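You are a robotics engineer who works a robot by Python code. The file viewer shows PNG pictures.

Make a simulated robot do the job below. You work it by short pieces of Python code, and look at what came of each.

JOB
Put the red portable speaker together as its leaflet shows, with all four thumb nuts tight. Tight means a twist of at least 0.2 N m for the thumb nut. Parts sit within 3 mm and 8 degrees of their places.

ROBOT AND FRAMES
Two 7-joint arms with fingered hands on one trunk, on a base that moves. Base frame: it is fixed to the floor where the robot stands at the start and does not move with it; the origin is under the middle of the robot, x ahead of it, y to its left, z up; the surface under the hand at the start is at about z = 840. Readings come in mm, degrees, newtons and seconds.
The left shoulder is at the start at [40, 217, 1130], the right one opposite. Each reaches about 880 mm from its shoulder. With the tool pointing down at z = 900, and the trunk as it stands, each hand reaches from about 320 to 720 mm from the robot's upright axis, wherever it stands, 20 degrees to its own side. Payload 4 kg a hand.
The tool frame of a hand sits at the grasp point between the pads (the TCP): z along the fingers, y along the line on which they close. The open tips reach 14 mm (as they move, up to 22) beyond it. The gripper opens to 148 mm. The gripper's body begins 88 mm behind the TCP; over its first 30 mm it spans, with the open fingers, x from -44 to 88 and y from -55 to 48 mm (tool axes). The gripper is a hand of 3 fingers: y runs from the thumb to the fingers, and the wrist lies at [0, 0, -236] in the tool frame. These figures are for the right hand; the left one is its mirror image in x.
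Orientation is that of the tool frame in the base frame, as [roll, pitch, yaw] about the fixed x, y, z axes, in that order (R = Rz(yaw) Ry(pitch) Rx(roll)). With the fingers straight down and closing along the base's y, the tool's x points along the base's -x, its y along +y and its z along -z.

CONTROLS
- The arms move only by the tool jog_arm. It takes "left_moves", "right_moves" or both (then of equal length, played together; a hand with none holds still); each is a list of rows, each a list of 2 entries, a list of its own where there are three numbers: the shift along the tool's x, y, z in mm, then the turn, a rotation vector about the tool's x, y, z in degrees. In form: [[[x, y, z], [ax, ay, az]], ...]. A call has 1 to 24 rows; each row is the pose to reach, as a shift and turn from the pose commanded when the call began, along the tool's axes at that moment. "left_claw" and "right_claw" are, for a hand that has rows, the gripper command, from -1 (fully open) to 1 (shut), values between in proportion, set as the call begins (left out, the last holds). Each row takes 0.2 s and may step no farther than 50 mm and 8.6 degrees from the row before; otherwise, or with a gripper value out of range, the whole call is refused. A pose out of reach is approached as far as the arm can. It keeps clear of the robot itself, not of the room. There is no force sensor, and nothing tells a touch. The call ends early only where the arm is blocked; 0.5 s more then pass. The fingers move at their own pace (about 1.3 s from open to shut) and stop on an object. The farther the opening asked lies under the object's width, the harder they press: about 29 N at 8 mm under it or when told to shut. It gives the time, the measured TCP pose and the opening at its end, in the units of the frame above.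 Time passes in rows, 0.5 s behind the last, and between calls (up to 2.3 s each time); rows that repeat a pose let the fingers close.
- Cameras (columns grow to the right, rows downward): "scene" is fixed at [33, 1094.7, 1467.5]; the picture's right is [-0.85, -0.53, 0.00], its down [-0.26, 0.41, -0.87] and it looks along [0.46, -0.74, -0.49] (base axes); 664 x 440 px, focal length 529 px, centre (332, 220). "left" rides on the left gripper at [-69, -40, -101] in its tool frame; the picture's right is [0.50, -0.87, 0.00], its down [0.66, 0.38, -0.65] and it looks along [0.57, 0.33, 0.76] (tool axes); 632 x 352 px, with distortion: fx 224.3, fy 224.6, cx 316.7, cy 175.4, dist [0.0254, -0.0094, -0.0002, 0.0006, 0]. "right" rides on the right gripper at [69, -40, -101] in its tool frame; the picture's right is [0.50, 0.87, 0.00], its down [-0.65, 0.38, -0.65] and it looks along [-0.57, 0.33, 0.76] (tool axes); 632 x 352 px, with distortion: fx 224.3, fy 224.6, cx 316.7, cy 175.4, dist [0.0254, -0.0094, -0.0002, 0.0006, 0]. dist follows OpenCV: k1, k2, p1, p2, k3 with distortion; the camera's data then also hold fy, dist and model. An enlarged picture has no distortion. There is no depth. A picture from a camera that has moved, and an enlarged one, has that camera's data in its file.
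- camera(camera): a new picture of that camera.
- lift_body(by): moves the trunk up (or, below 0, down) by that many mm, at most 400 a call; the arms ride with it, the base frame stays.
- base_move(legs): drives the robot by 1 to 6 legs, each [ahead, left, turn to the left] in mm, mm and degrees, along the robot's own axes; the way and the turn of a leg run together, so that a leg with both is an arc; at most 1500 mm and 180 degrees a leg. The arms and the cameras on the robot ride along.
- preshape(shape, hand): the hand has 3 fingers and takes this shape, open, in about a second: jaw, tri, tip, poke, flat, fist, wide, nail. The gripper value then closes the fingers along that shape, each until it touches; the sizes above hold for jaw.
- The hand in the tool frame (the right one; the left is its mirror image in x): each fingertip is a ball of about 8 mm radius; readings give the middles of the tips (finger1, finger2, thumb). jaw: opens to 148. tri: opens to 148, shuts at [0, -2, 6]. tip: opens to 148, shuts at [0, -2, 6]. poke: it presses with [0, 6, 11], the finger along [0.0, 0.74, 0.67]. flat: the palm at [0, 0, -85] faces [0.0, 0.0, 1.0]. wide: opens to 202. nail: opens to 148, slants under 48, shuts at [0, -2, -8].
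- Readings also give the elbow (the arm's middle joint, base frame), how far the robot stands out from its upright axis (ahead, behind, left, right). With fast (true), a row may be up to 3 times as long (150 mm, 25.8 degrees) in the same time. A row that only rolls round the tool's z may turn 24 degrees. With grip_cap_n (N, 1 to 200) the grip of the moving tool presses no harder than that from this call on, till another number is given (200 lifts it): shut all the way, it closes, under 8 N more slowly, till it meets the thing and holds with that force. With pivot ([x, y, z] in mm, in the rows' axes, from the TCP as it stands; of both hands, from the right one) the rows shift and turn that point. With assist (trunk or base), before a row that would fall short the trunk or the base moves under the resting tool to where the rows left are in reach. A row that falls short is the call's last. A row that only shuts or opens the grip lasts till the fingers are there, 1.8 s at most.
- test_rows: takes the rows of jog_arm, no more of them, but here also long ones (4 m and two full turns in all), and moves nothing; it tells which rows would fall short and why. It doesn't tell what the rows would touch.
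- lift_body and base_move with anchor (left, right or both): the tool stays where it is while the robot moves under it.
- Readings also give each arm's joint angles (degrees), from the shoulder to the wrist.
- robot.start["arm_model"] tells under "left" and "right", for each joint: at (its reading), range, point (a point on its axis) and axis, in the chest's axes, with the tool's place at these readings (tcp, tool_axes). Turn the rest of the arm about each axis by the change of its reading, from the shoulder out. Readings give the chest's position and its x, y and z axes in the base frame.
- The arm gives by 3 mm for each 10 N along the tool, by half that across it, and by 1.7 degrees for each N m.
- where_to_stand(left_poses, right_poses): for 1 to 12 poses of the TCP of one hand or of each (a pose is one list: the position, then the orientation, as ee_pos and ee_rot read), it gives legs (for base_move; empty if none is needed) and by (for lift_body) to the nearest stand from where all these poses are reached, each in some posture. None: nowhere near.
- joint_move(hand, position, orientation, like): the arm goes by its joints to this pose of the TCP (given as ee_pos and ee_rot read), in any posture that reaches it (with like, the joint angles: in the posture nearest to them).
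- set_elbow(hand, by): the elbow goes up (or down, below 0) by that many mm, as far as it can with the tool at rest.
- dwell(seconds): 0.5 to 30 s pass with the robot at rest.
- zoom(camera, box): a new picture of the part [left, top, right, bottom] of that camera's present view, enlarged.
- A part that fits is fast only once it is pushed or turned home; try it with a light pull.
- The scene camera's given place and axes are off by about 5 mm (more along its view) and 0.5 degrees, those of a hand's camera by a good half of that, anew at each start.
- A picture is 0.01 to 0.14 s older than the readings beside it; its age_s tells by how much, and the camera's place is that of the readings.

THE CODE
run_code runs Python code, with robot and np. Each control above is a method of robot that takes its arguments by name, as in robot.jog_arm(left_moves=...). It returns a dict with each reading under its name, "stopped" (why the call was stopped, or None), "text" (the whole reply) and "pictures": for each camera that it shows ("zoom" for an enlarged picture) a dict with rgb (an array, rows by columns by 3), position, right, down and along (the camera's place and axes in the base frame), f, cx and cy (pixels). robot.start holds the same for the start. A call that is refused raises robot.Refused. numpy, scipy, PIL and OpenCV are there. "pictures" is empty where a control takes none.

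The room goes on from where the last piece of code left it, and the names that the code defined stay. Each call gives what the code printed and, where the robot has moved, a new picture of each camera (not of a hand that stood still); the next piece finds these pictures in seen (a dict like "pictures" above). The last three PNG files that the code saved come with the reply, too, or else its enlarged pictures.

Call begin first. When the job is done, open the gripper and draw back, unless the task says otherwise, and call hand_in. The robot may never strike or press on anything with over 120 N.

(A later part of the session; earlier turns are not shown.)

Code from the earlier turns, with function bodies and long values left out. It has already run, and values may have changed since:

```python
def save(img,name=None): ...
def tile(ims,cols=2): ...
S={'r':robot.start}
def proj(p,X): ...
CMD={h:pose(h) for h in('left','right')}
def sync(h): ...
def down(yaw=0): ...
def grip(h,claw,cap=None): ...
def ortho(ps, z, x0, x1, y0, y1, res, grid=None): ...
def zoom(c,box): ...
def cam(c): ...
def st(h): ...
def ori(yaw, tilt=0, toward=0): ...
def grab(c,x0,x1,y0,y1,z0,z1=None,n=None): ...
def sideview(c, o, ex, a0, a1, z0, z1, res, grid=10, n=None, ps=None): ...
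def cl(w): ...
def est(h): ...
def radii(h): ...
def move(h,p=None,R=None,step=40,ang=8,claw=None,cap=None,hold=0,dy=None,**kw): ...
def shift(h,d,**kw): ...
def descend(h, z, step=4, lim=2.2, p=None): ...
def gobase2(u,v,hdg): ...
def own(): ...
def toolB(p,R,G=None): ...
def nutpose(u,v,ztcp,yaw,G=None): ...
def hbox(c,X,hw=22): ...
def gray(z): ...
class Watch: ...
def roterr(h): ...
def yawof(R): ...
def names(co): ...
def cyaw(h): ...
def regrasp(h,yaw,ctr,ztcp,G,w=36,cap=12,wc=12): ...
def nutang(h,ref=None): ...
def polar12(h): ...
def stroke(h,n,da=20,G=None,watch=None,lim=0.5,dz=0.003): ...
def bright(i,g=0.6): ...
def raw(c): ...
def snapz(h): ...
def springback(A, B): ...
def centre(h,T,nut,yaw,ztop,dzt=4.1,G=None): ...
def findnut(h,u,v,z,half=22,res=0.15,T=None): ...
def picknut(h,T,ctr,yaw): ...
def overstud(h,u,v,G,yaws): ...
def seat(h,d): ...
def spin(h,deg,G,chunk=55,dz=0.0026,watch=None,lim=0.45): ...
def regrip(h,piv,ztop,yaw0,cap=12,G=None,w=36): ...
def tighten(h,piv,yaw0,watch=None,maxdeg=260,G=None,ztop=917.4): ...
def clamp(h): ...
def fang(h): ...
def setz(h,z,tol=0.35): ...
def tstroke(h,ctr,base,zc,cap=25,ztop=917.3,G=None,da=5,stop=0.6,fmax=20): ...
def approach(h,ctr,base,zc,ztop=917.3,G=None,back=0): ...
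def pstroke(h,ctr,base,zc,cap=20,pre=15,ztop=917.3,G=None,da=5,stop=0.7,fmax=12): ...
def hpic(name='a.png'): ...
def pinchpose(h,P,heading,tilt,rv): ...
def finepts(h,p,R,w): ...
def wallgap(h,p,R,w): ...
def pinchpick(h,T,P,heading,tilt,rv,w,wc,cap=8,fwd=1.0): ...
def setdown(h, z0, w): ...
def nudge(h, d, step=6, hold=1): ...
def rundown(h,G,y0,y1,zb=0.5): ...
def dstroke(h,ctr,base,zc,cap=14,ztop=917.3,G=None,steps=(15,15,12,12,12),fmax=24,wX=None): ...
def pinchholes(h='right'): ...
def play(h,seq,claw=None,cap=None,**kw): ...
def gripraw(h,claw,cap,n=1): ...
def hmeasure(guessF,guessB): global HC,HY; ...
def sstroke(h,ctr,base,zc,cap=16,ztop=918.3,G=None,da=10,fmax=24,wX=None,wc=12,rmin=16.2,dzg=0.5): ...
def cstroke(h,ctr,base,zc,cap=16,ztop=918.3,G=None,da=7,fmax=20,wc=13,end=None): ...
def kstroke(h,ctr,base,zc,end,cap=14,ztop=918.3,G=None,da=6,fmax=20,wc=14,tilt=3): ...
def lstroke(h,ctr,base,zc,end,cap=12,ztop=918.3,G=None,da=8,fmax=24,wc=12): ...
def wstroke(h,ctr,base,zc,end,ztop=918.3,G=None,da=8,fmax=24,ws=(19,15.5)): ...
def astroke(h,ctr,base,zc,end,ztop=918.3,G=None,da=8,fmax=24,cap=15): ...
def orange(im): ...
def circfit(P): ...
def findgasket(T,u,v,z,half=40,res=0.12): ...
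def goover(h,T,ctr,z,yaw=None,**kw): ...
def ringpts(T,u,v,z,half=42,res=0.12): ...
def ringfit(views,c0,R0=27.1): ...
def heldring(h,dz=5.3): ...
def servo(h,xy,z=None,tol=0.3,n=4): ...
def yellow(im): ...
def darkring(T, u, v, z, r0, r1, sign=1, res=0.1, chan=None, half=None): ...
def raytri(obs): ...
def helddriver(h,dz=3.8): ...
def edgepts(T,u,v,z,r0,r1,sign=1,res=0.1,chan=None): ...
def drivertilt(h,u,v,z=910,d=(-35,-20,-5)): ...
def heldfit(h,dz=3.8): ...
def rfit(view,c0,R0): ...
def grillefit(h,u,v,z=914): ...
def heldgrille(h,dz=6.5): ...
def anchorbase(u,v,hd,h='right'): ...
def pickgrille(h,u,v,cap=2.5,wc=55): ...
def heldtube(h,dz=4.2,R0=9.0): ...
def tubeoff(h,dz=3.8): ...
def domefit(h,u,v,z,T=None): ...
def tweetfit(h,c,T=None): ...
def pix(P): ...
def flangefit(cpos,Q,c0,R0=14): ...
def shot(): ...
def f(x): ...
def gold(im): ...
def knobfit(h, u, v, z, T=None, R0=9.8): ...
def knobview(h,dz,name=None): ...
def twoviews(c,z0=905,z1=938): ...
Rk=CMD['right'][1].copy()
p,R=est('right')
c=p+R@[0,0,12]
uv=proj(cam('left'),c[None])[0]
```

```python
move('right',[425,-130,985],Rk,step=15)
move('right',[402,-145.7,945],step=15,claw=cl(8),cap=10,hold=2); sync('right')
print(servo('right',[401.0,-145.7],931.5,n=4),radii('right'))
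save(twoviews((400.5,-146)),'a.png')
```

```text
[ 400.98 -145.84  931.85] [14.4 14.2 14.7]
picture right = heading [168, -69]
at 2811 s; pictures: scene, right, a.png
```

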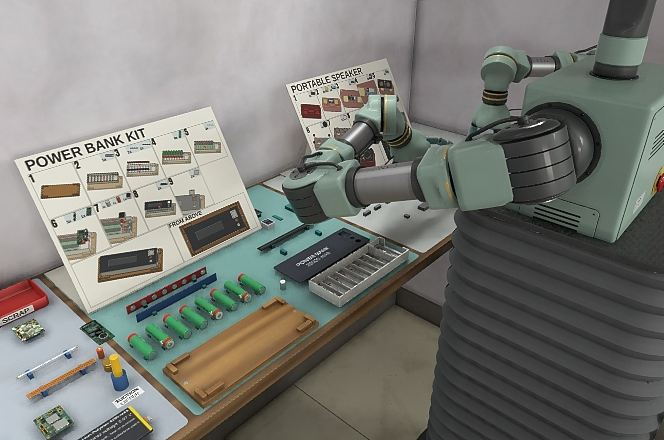

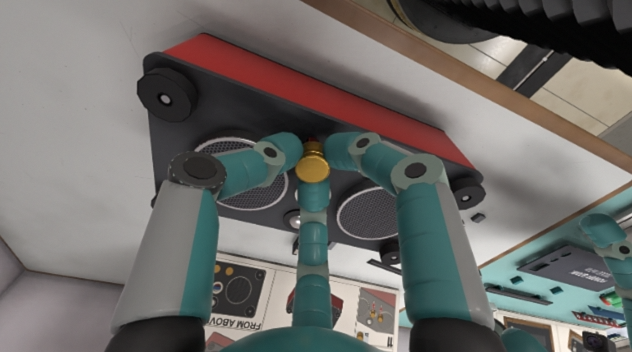

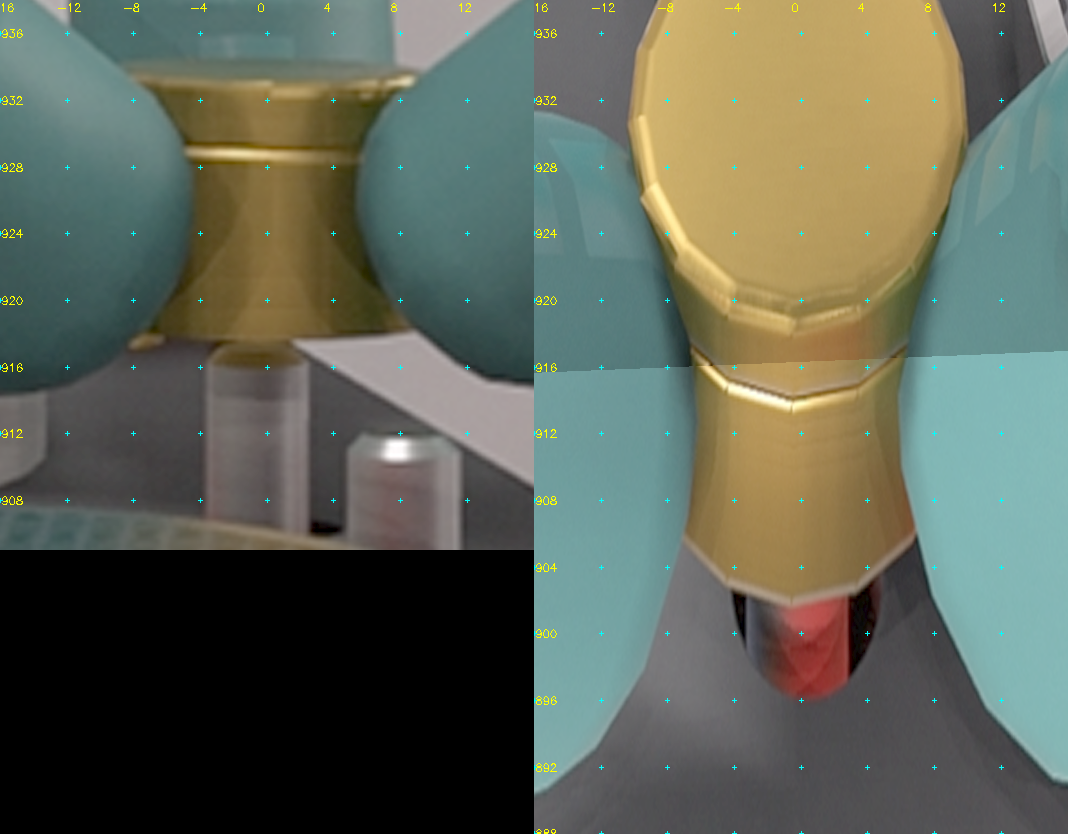

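```python
def spiral(h,rmax=1.0,turns=2,n=8):
    p0,R=CMD[h]; seq=[]
    N=turns*n
    for k in range(1,N+1):
        a=2*np.pi*k/n; r=rmax*min(1,0.35+0.65*k/(N-n/2)); seq.append((p0+[r*np.cos(a),r*np.sin(a),0],R))
    seq+=[(p0,R)]; play(h,seq)
ok=descend('right',CMD['right'][0][2]-4.5,step=1.5,lim=2.0)
print(est('right')[0].round(1),CMD['right'][0].round(1),radii('right'))
a=twoviews((400.5,-146))[:550,:534]
spiral('right',1.1)
print(est('right')[0].round(1),CMD['right'][0].round(1),radii('right'))
b=twoviews((400.5,-146))[:550,:534]
save(tile([a,b],2),'a.png')
```

```text
descended [(930.5, 0.2), (929.0, -0.3), (927.5, 0.6)]
[ 401.1 -145.4  928. ] [ 401.1 -145.8  927.5] [14.4 15.6 14.7]
picture right = heading [168, -69]
[ 402.  -145.1  926.8] [ 401.1 -145.8  927.5] [14.4 15.6 14.7]
picture right = heading [168, -69]
at 2816 s; pictures: scene, right, a.png
```

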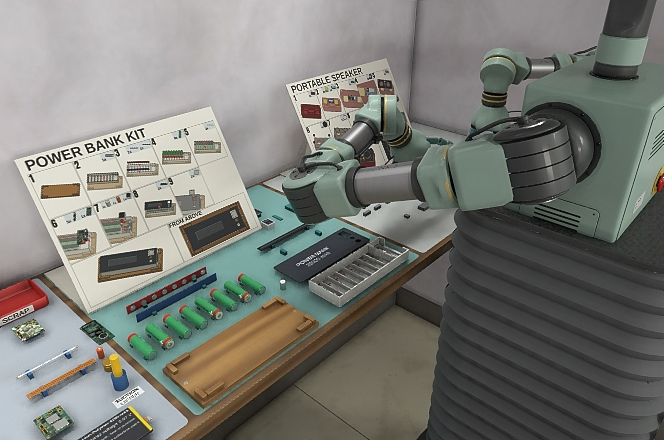

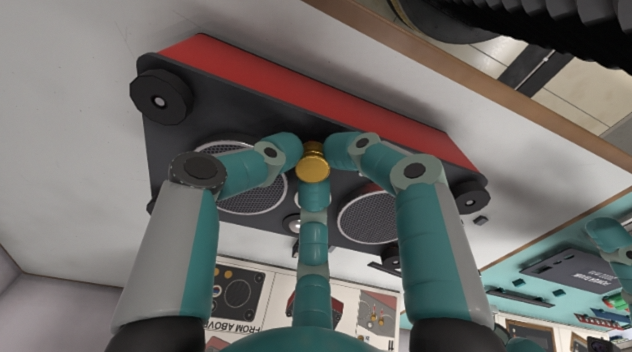

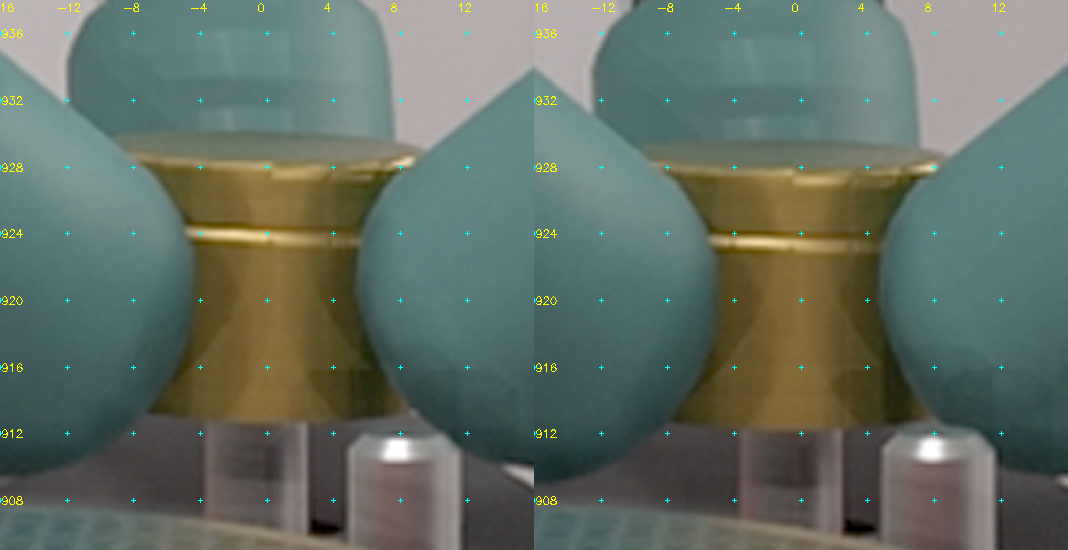

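```python
ok=descend('right',CMD['right'][0][2]-7,step=1.5,lim=3.0)
print(est('right')[0].round(1),CMD['right'][0].round(1),radii('right'))
a=twoviews((400.5,-146))[:550,:534]
shift('right',[0,0,2.5]); grip('right',cl(28),cap=5); shift('right',[0,0,22],step=8,hold=1)
b=twoviews((400.5,-146))[:550,:534]
grip('right',cl(0),cap=10); move('right',hold=2)
print(servo('right',[400.5,-145.8],942,n=2))
ok=descend('right',CMD['right'][0][2]-16,step=2,lim=5.5)
print(est('right')[0].round(1),CMD['right'][0].round(1),radii('right'))
c=twoviews((400.5,-146))[:550,:534]
shift('right',[0,0,22],step=8,hold=1)
d_=twoviews((400.5,-146))[:550,:534]
save(tile([a,b,c,d_],2),'a.png')
```

```text
descended [(926.1, 1.1), (924.7, 1.1), (923.3, 1.6), (921.9, 1.1), (920.5, 1.2)]
[ 400.2 -144.6  921. ] [ 401.1 -145.8  920.5] [12.6 12.8 13.9]
picture right = heading [168, -69]
picture right = heading [168, -69]
[ 402.13 -146.11  942.54]
WARN err [-0.79  0.84  7.15]
contact [(940.4, -0.2), (938.4, -0.0), (936.4, 1.3), (934.4, 3.2), (932.4, 4.4), (930.4, 6.4)] [-1.15 -0.85  6.37] [ 0.12 -0.15 -0.17]
[ 401.  -147.   936.9] [ 401.6 -147.6  930.4] [5.9 6.5 6.6]
picture right = heading [168, -68]
picture right = heading [168, -68]
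at 2829 s; pictures: scene, right, a.png
```

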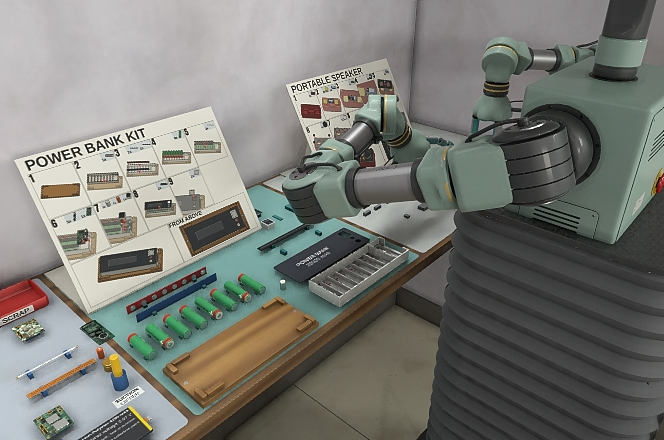

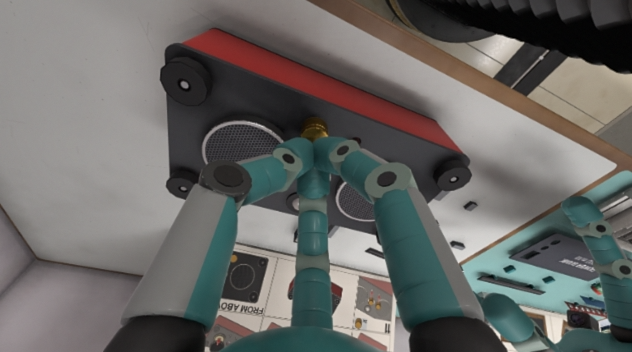

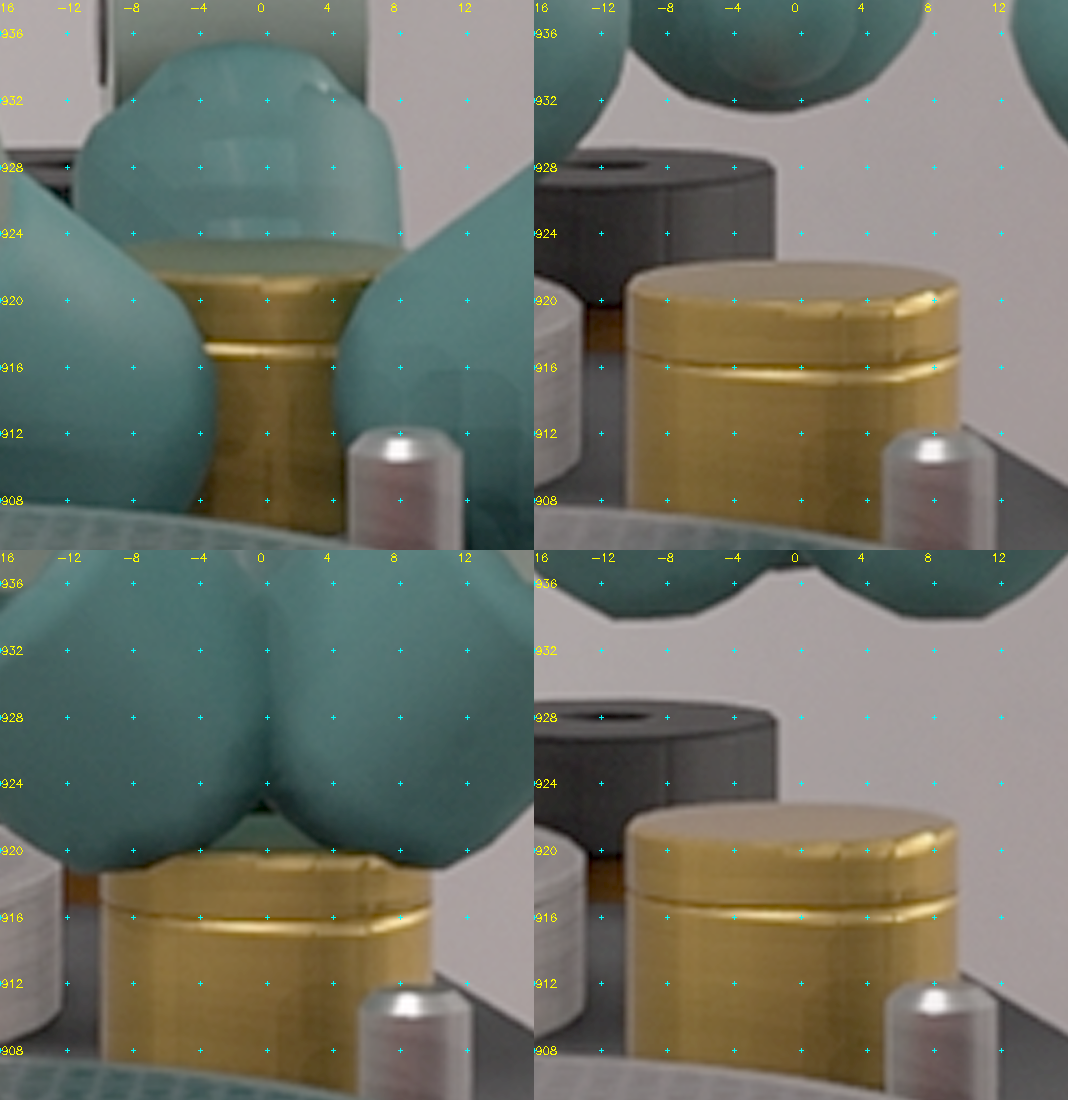

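```python
move('left',[450,250,1040],ori(110,20,-102),step=35)
move('left',[470,480,1070],down(190),step=35,claw=cl(34),cap=5); st('left')
move('right',[420,-130,1000],step=25); move('right',[470,-60,1060],down(20),step=35,claw=cl(60),cap=5,hold=1)
gobase2(38,340,0)
move('left',[450,850,1040],down(240),step=35,hold=1); st('left')
Ta=grab('left',420,570,870,1030,839,860,n=160)
save(bright(ortho(Ta,853,380,620,820,1080,0.3,grid=20)),'a.png')
```

```text
left pos [ 470.4   479.98 1069.7 ] yaw -169.9 err [ 0.4  -0.02 -0.3 ] [-0.13  0.18  0.1 ] open 34.7 j [104.2, 56.7, -84.9, 112.3, -122.1, 128.4, 111.5] elb [ 297.  692. 1240.]
base [ 40.8 339.2   0.1]
left pos [ 472.38  632.84 1069.6 ] yaw -170.0 err [-0.57 -0.01 -0.42] [-0.09  0.04  0.04] open 34.7 j [104.2, 56.7, -84.8, 112.4, -122.0, 128.4, 111.5] elb [ 296.  846. 1242.]
right pos [ 471.49   94.31 1060.7 ] yaw 19.9 err [1.   0.46 0.62] [ 0.07 -0.06 -0.03] open 60.3 j [98.0, 50.8, -78.1, 115.3, -125.2, 130.7, 89.2] elb [ 331. -140. 1226.]
left pos [ 448.77  850.85 1040.9 ] yaw -119.9 err [-1.23  0.85  0.9 ] [-0.4   0.11  0.1 ] open 34.7 j [102.4, 78.5, -87.2, 96.7, -133.4, 131.4, 121.0] elb [ 182.  908. 1205.]
at 2845 s; pictures: scene, right, left, a.png
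```

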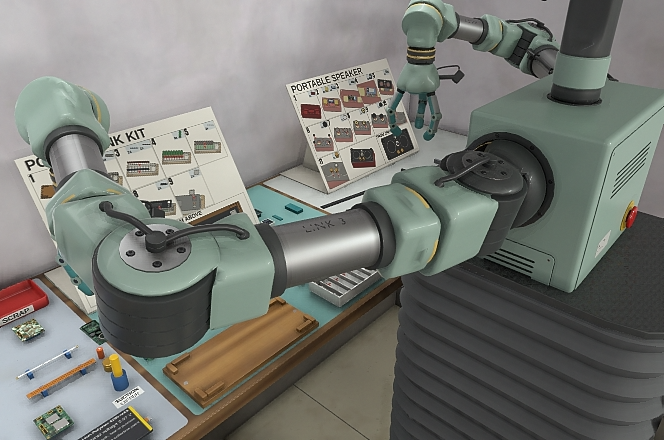

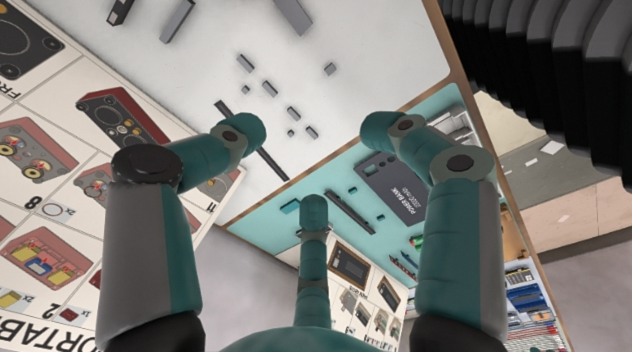

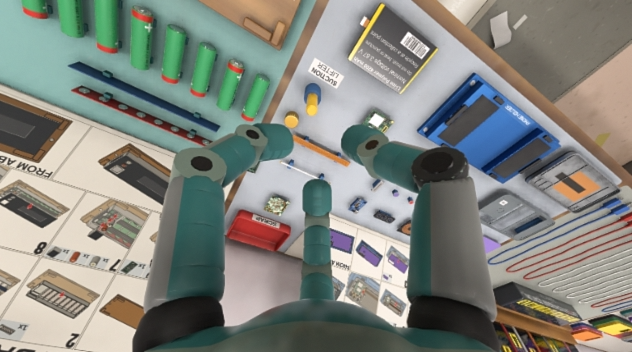

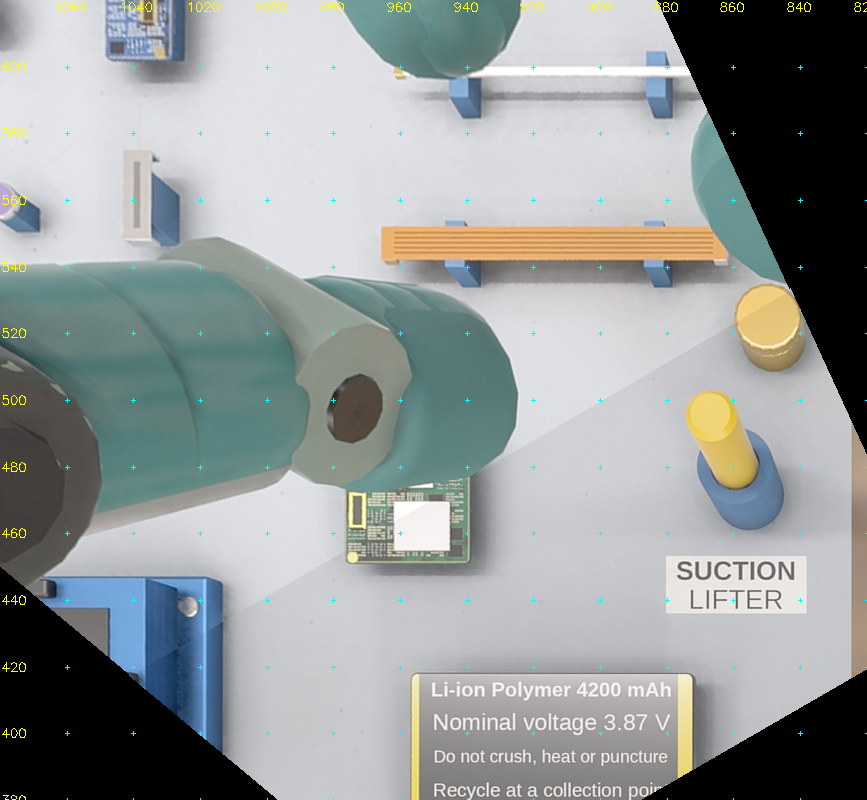

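```python
move('left',[530,850,985],down(180),step=30,hold=1,claw=cl(70)); st('left')
Tb=grab('left',455,590,780,920,839,860,n=140)
save(bright(ortho(Tb,848,440,610,765,935,0.2,grid=20)),'a.png')
o=knobfit('left',525,850,853.7,T=Tb); print(o[:4], Tb[0]['position'], Ta[0]['position'])
```

```text
left pos [530.09 850.37 984.9 ] yaw 179.9 err [ 0.09  0.37 -0.1 ] [ 0.   0.1 -0.1] open 69.2 j [96.8, 67.3, -92.3, 80.3, -126.6, 115.5, 64.4] elb [ 247.  884. 1202.]
(array([524.69, 849.29]), array([-5.35, -0.57]), 42, np.float64(0.06)) [ 456.61  893.23 1090.71] [ 374.65  809.32 1146.72]
at 2847 s; pictures: scene, left, a.png
```

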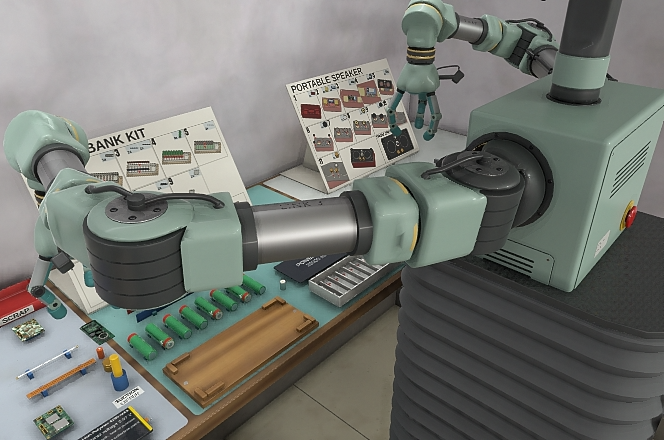

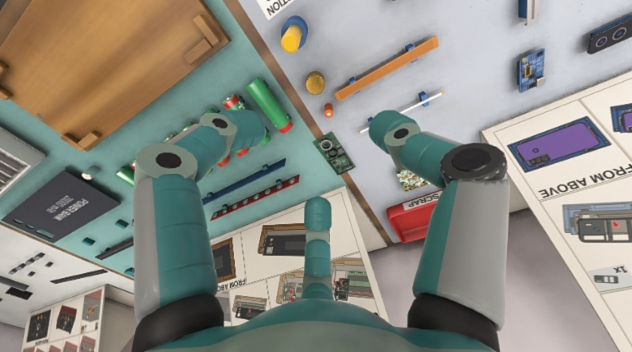

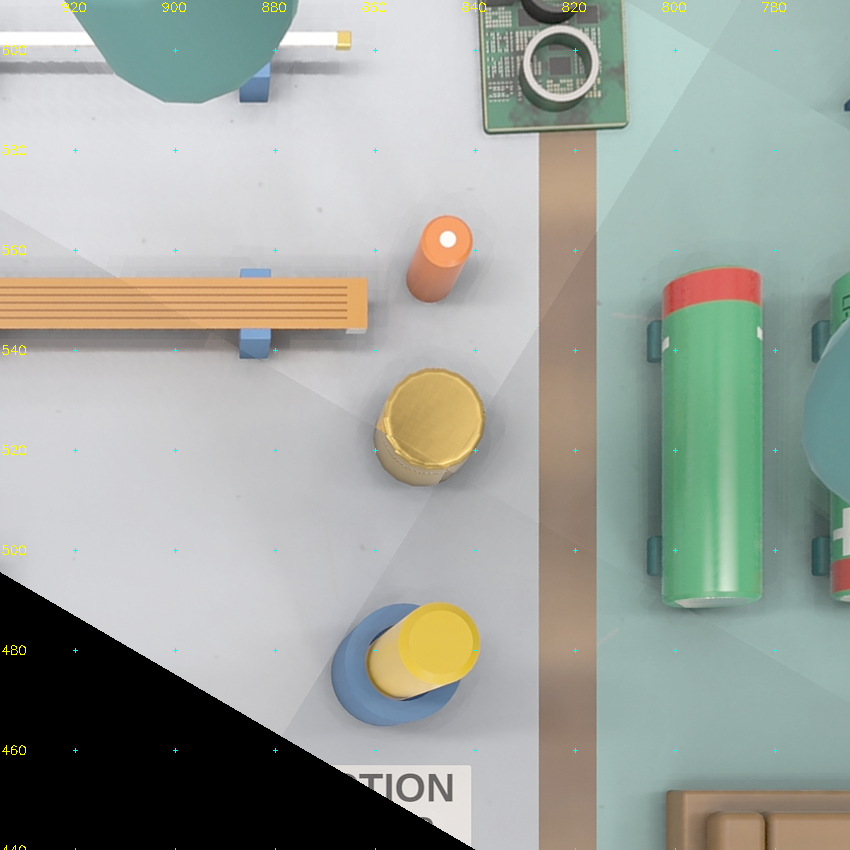

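```python
move('left',[524.7,849.3,930],down(173),step=20,claw=cl(28),cap=5,hold=2); sync('left')
print(servo('left',[524.9,849.3],885,n=2))
o=knobfit('left',524.7,849.3,853.7); print(o[:4])
tgk=o[0]+[0.3,0]
print(servo('left',tgk,868,n=3)); z0=bright(zoom('left',[240,85,395,205])['rgb'])
ok=descend('left',CMD['left'][0][2]-(est('left')[0][2]-856.5),step=3,lim=2.6)
print(servo('left',tgk,n=2),radii('left'))
z1=bright(zoom('left',[240,85,395,205])['rgb'])
save(tile([z0,z1],2),'a.png')
```

```text
[524.18 848.93 886.09]
(array([525.1 , 848.88]), array([ 0.92, -0.05]), 37, np.float64(0.05))
[524.82 848.72 868.27]
descended [(864.2, -0.2), (861.3, -0.4), (858.3, -0.8), (855.4, -0.1)]
[525.52 848.68 856.47] [22.2 22.3 21.8]
at 2855 s; pictures: scene, left, a.png
```

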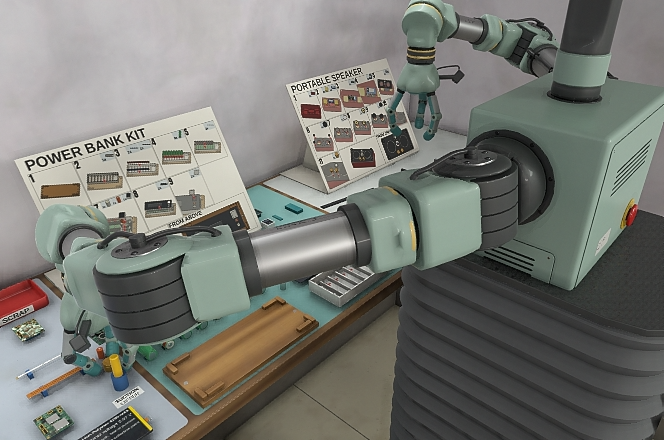

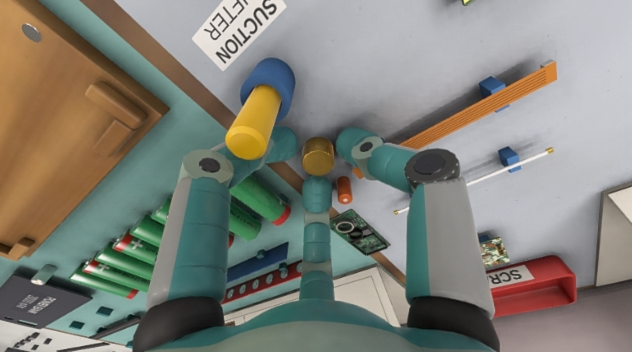

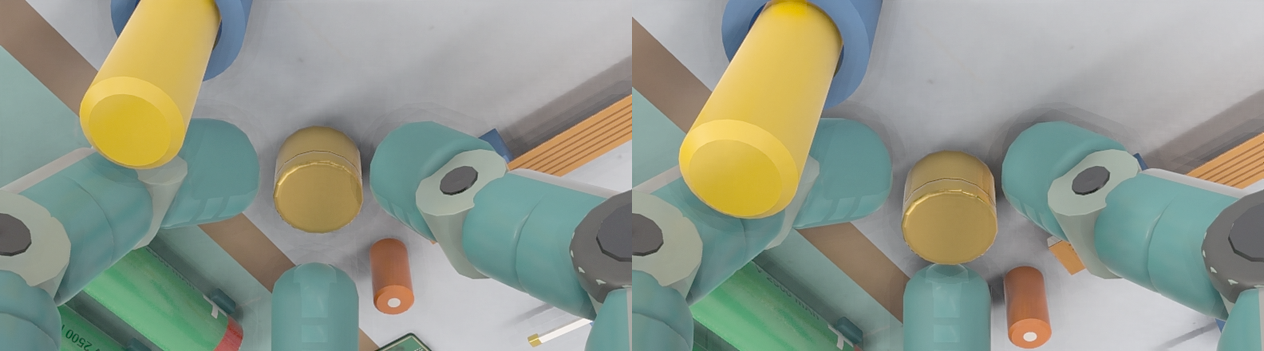

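```python
grip('left',cl(10),cap=6); move('left',hold=3)
p0=est('left')[0]; print(p0.round(1), radii('left'),S['r']['left_opening'])
shift('left',[0,0,20],step=5); shift('left',[0,0,105],step=15,hold=1); print(radii('left'))
Tb=grab('left',455,590,780,920,839,860,n=140)
save(bright(ortho(Tb,848,440,610,765,935,0.25,grid=20)),'a.png')
```

```text
[525.5 848.6 856.6] [16.4 14.6 15.2] 18.4
[15.7 15.2 16. ]
at 2861 s; pictures: scene, left, a.png
```

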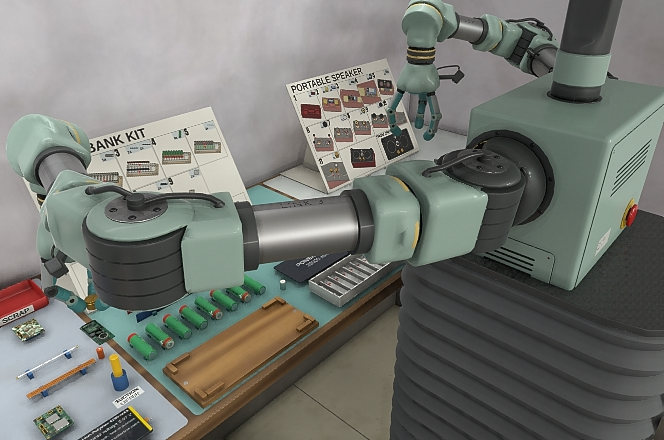

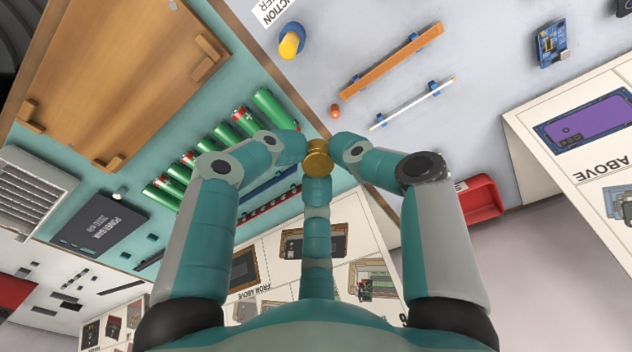

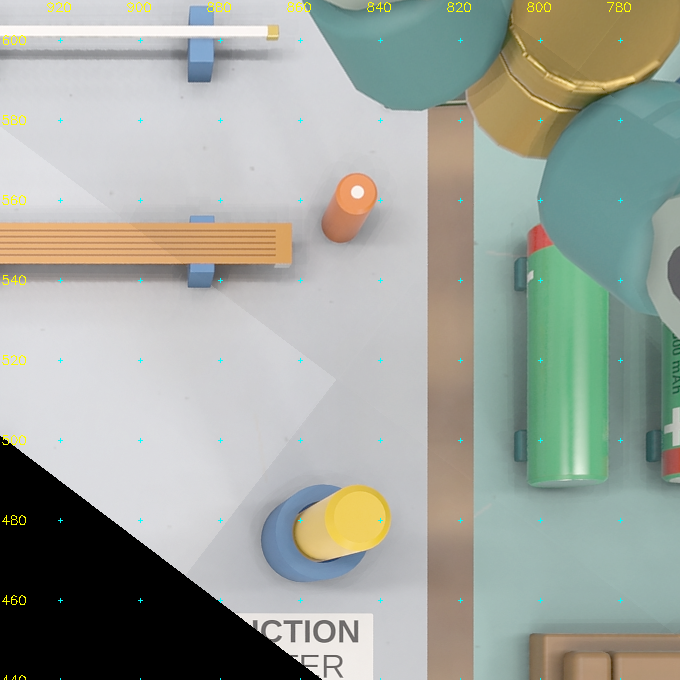

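```python
move('left',[480,560,975],down(160),step=28,hold=1); print(radii('left'))
gobase2(24,188,0); print(radii('left'))
move('left',[470,165,900],down(140),step=25,hold=1); sync('left'); print(radii('left'))
print(servo('left',[470,165],864,n=2))
ok=descend('left',CMD['left'][0][2]-10,step=2,lim=1.8); print(est('left')[0].round(1))
grip('left',cl(32),cap=5); move('left',hold=1); shift('left',[0,0,30],step=8,hold=1)
o=knobfit('left',470,165,853.7); print(o[:4])
save(bright(zoom('left',[255,90,380,190])['rgb']),'a.png')
```

```text
[15.9 15.2 16.2]
base [ 24.2 190.2   0.1]
left pos [461.67 409.69 973.9 ] yaw 159.9 err [0.05 0.16 0.13] [ 0.02 -0.01 -0.03] open 18.0 j [89.4, 47.7, -85.2, 116.8, -127.0, 115.5, 100.7] elb [ 331.  658. 1190.]
right pos [ 453.07  -56.38 1059.2 ] yaw 19.9 err [-0.02 -0.38 -0.45] [ 0.03 -0.03 -0.02] open 60.3 j [96.6, 51.0, -78.0, 116.0, -125.7, 129.6, 90.0] elb [ 314. -291. 1228.]
[15.6 15.1 16.3]
[15.3 15.1 17. ]
[469.23 164.44 864.11]
descended [(861.6, -0.5), (859.6, -0.2), (857.6, -0.7), (855.6, -0.9), (853.6, 0.5)]
[470.  165.3 854.6]
(array([470.86, 166.58]), array([1.07, 0.79]), 38, np.float64(0.09))
at 2880 s; pictures: scene, right, left, a.png
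```

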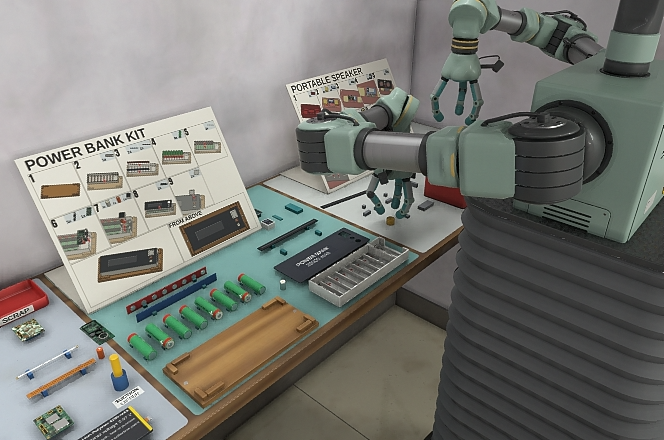

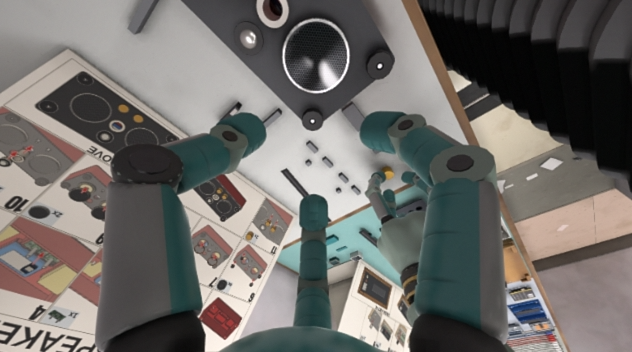

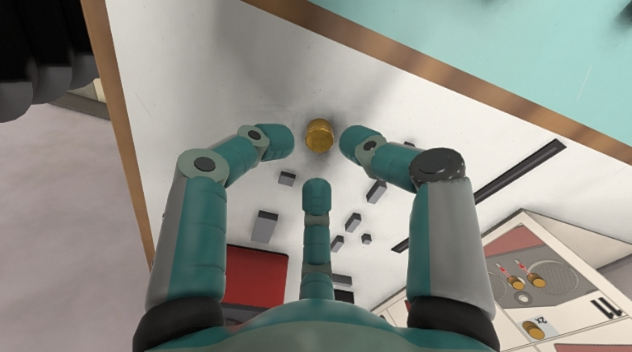

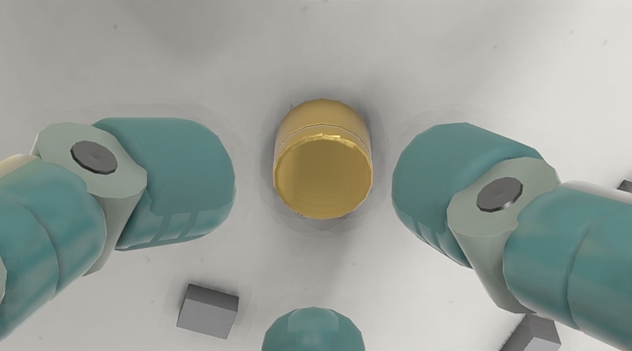

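```python
shift('left',[0,0,60],step=25); move('left',[470,430,1050],ori(110,15,-102),step=35,claw=-1,hold=1)
move('right',[470,165,960],down(10),step=35,claw=cl(32),cap=5); sync('right')
print(servo('right',[471,167],882,n=2)); st('right')
o=knobfit('right',471,167,853.7); print(o[:4])
print(servo('right',o[0]+[0.5,0.3],856.0,n=4))
grip('right',cl(8),cap=9); move('right',hold=3)
p0=est('right')[0]; print(p0.round(1), radii('right'),S['r']['right_opening'])
shift('right',[0,0,14],step=4,hold=1)
save(knobview('right',p0[2]-853.7),'a.png'); print(radii('right'))
```

```text
[471.07 167.13 882.51]
right pos [470.48 166.83 882.5 ] yaw 10.1 err [-0.71 -0.1   0.56] [-0.1  -0.02 -0.  ] open 33.0 j [74.5, 17.4, -82.9, 103.3, -143.7, 117.5, 124.7] elb [ 408. -106. 1103.]
(array([470.79, 166.79]), array([-0.27, -0.34]), 40, np.float64(0.05))
[471.75 168.01 855.94]
[472.1 168.3 855.6] [14.4 14.5 15.6] 15.3
[14.4 14.5 15.6]
at 2896 s; pictures: scene, right, left, a.png
```

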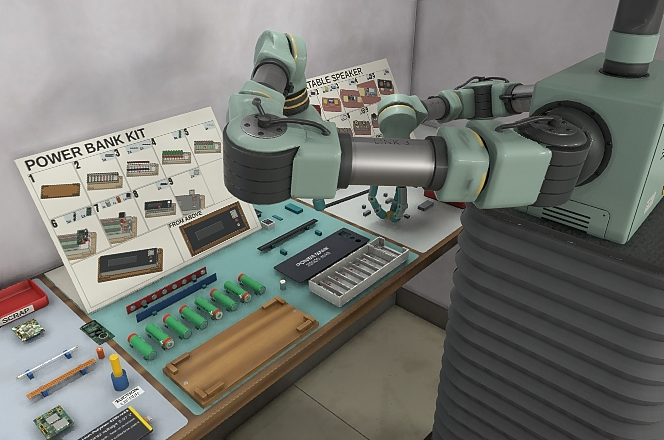

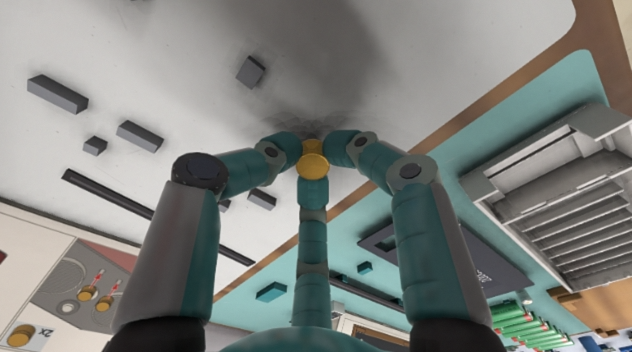

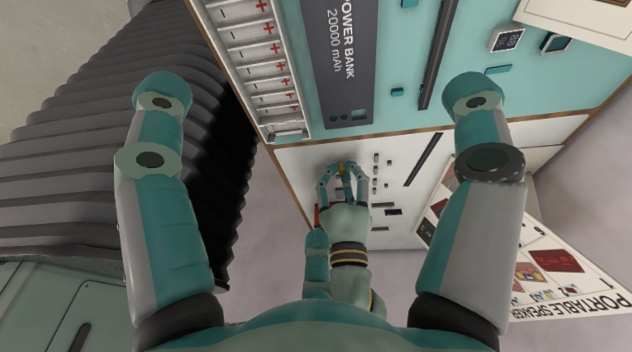

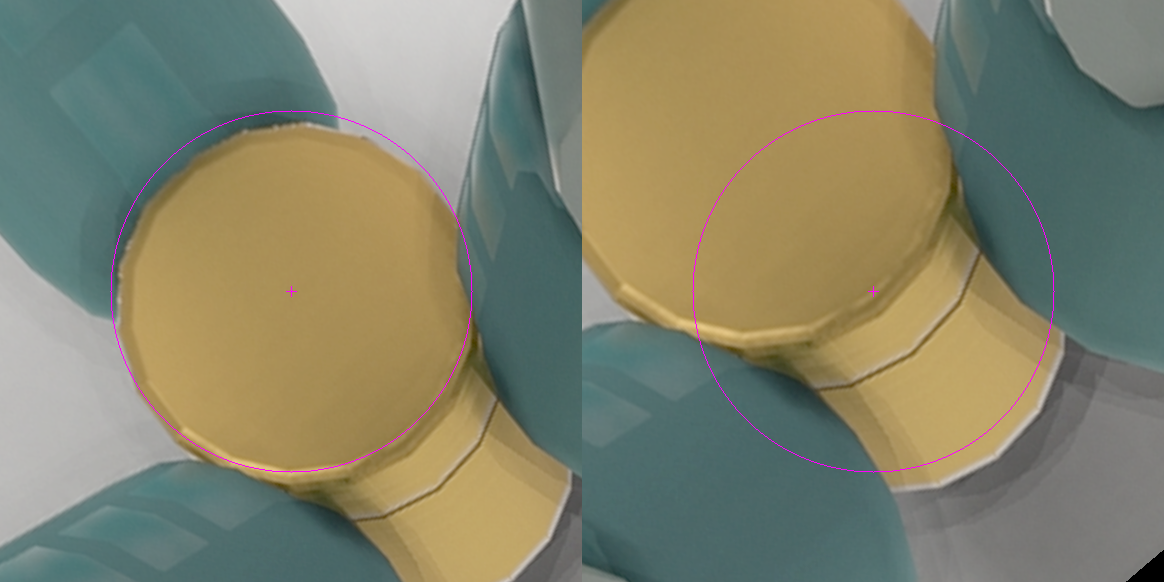

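```python
move('right',[465,150,960],step=20)
move('right',[425,-100,962],down(-10),step=28)
move('right',[412,-116,955],down(-42),step=15,hold=1); sync('right'); move('right',hold=1); st('right')
T1=grab('right',388,410,-158,-100,903,918)
save(bright(ortho(T1,917.2,380,416,-162,-98,0.1,grid=5)),'a.png')
move('left',[520,200,1020],ori(90,25,-120),step=35)
move('left',[517,60,947],ori(85,42,-125),step=25,hold=1); st('left')
```

```text
right pos [ 411.94 -117.35  955.4 ] yaw -42.1 err [-0.02  0.1  -0.2 ] [-0.07  0.07 -0.1 ] open 15.9 j [70.6, 63.2, -65.4, 125.6, -137.0, 125.2, 148.4] elb [ 247. -341. 1144.]
left pos [516.7   60.75 947.  ] yaw 78.4 err [-0.3   0.75  0.  ] [0.31 0.07 0.12] open 147.0 j [77.0, 4.4, -77.9, 62.0, -95.7, 94.4, 19.7] elb [ 423.  404. 1117.]
at 2908 s; pictures: scene, right, left, a.png
```

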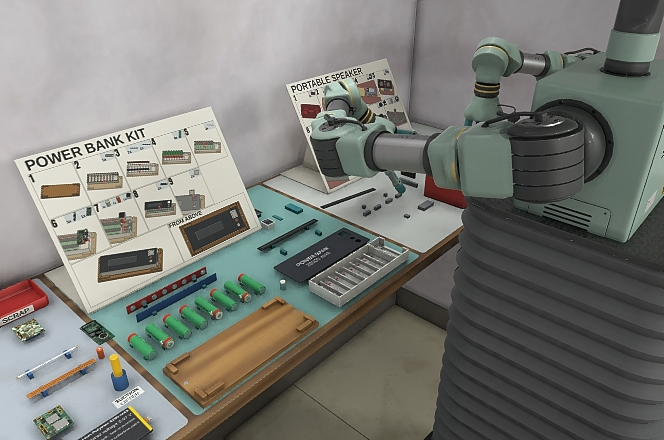

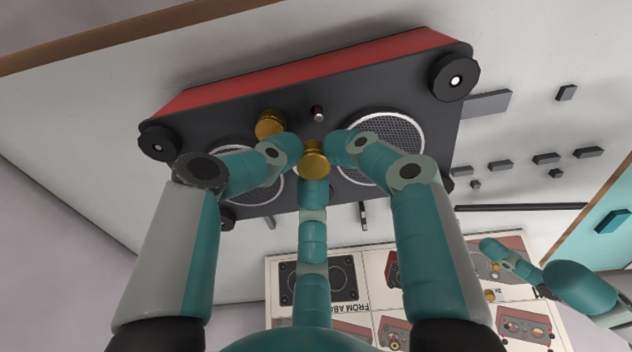

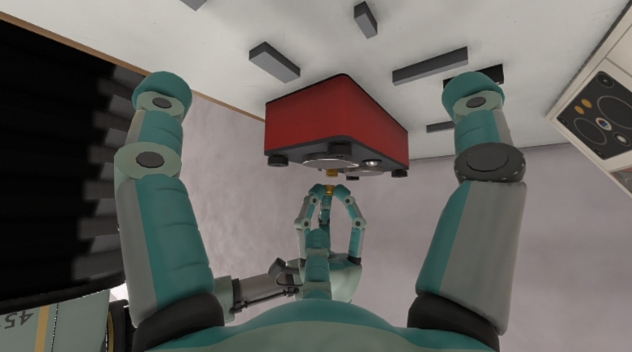

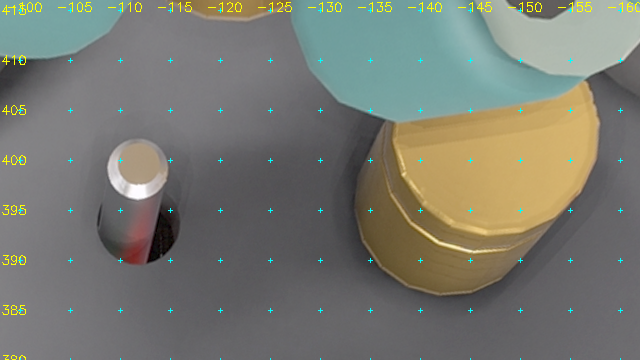

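```python
print(servo('right',[400.3,-111.9],942,n=2)); print(servo('right',[400.3,-111.9],936.3,n=3)); st('right')
save(twoviews((399.6,-111.8)),'a.png')
```

```text
[ 400.86 -110.6   942.52]
[ 401.04 -112.24  936.28]
right pos [ 400.63 -111.42  936.5 ] yaw -42.0 err [ 0.34  0.15 -1.25] [-0.07  0.07  0.  ] open 15.9 j [67.2, 63.2, -65.2, 128.4, -138.2, 123.3, 151.8] elb [ 243. -341. 1131.]
picture right = heading [145, -103]
at 2911 s; pictures: scene, right, a.png
```

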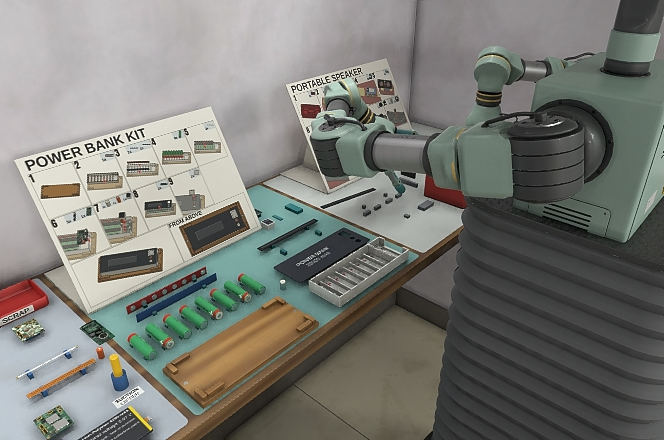

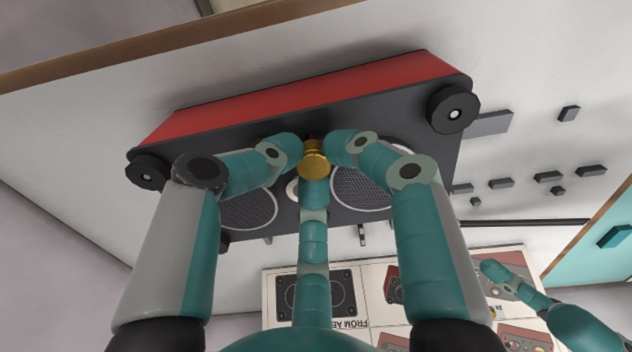

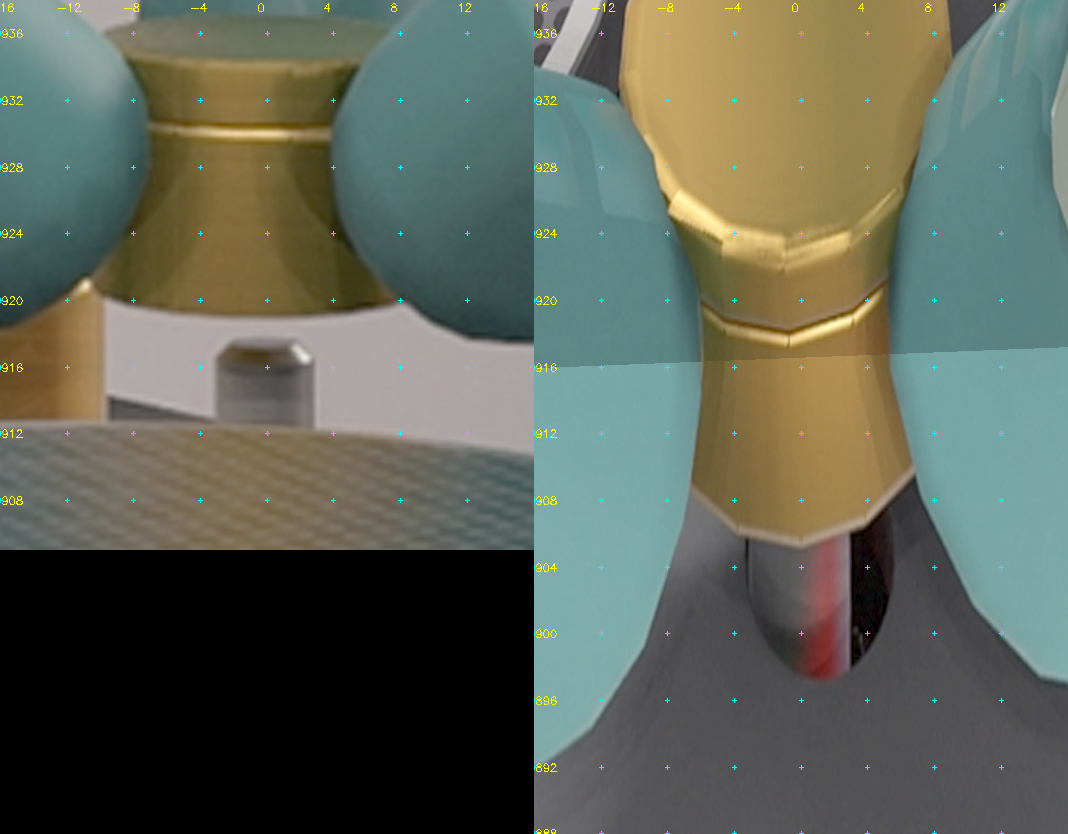

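```python
shift('right',[-0.9,0.2,-1.5],hold=1); print(est('right')[0].round(1))
a=twoviews((399.6,-111.8))[:550,:534]
ok=descend('right',CMD['right'][0][2]-5,step=1.3,lim=1.8)
print(est('right')[0].round(1),CMD['right'][0].round(1),radii('right'))
if not ok:
    spiral('right',1.1); print(est('right')[0].round(1),CMD['right'][0].round(1),radii('right'))
b=twoviews((399.6,-111.8))[:550,:534]
save(tile([a,b],2),'a.png')
```

```text
[ 398.5 -110.9  936.6]
picture right = heading [145, -104]
descended [(935.0, -0.8), (933.8, -1.5), (932.5, -0.3), (931.3, -0.9)]
[ 398.7 -110.6  930.8] [ 399.4 -111.4  931.3] [15.2 14.  14. ]
picture right = heading [145, -104]
at 2914 s; pictures: scene, right, a.png
```

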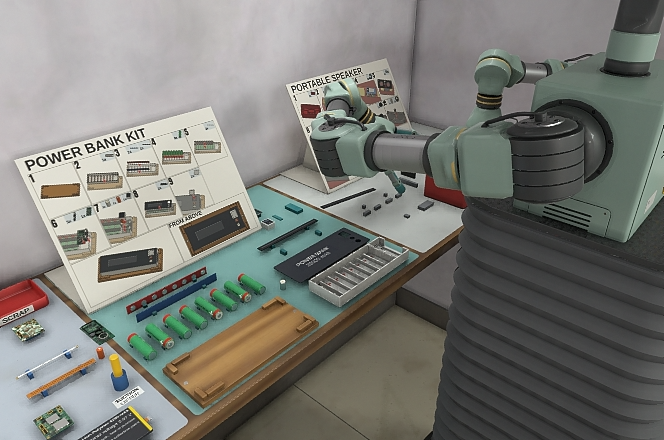

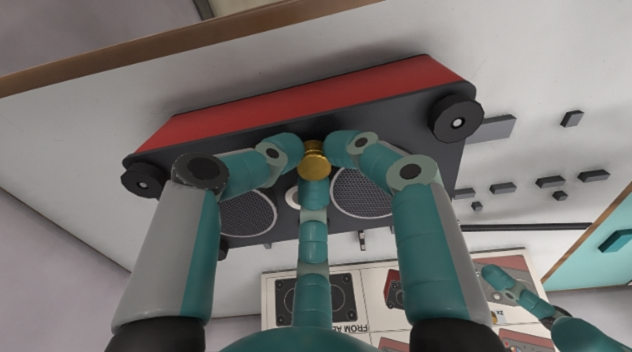

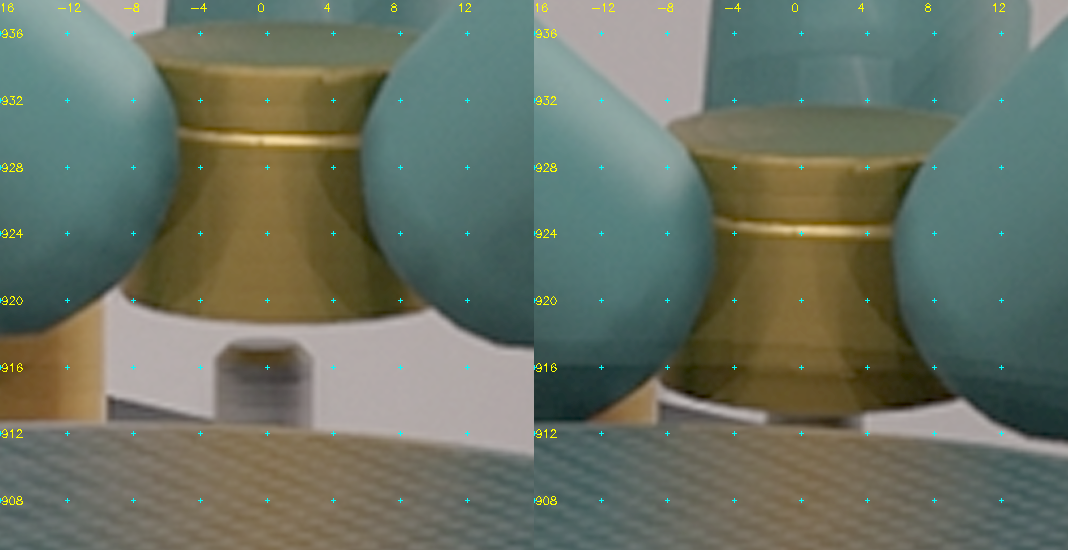

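```python
shift('right',[0.6,-0.4,0])
ok=descend('right',CMD['right'][0][2]-7,step=1.8,lim=2.8)
print(est('right')[0].round(1),CMD['right'][0].round(1),radii('right'))
a=twoviews((399.6,-111.8))[:550,:534]
grip('right',cl(25),cap=5); shift('right',[0,0,22],step=8,hold=1)
b=twoviews((399.6,-111.8))[:550,:534]
grip('right',cl(0),cap=10); move('right',hold=2)
print(servo('right',[399.8,-111.8],942,n=2))
ok=descend('right',CMD['right'][0][2]-14,step=2,lim=4.5)
print(est('right')[0].round(1),CMD['right'][0].round(1),radii('right'))
shift('right',[0,0,30],step=10,hold=1)
im=bright(sideview('left',(399.8,-129),(-0.82,0.57),-35,35,903,930,0.066,grid=5))
save(tile([a,b],2),'a.png'); save(im,'b.png')
```

```text
descended [(929.5, 0.5), (927.8, 0.5), (926.0, 1.0), (924.3, 0.7)]
[ 400.3 -111.2  924. ] [ 400.  -111.8  924.3] [14.9 15.1 14.3]
picture right = heading [145, -104]
picture right = heading [145, -103]
[ 399.6  -111.91  942.4 ]
contact [(940.6, 0.5), (938.6, 0.1), (936.6, 0.6), (934.6, 3.2), (932.6, 4.8)] [-0.41  0.81  4.84] [ 0.03 -0.19  0.02]
[ 399.2 -111.1  937.2] [ 399.9 -111.8  932.6] [6.  6.4 6.7]
at 2927 s; pictures: scene, right, a.png, b.png
```

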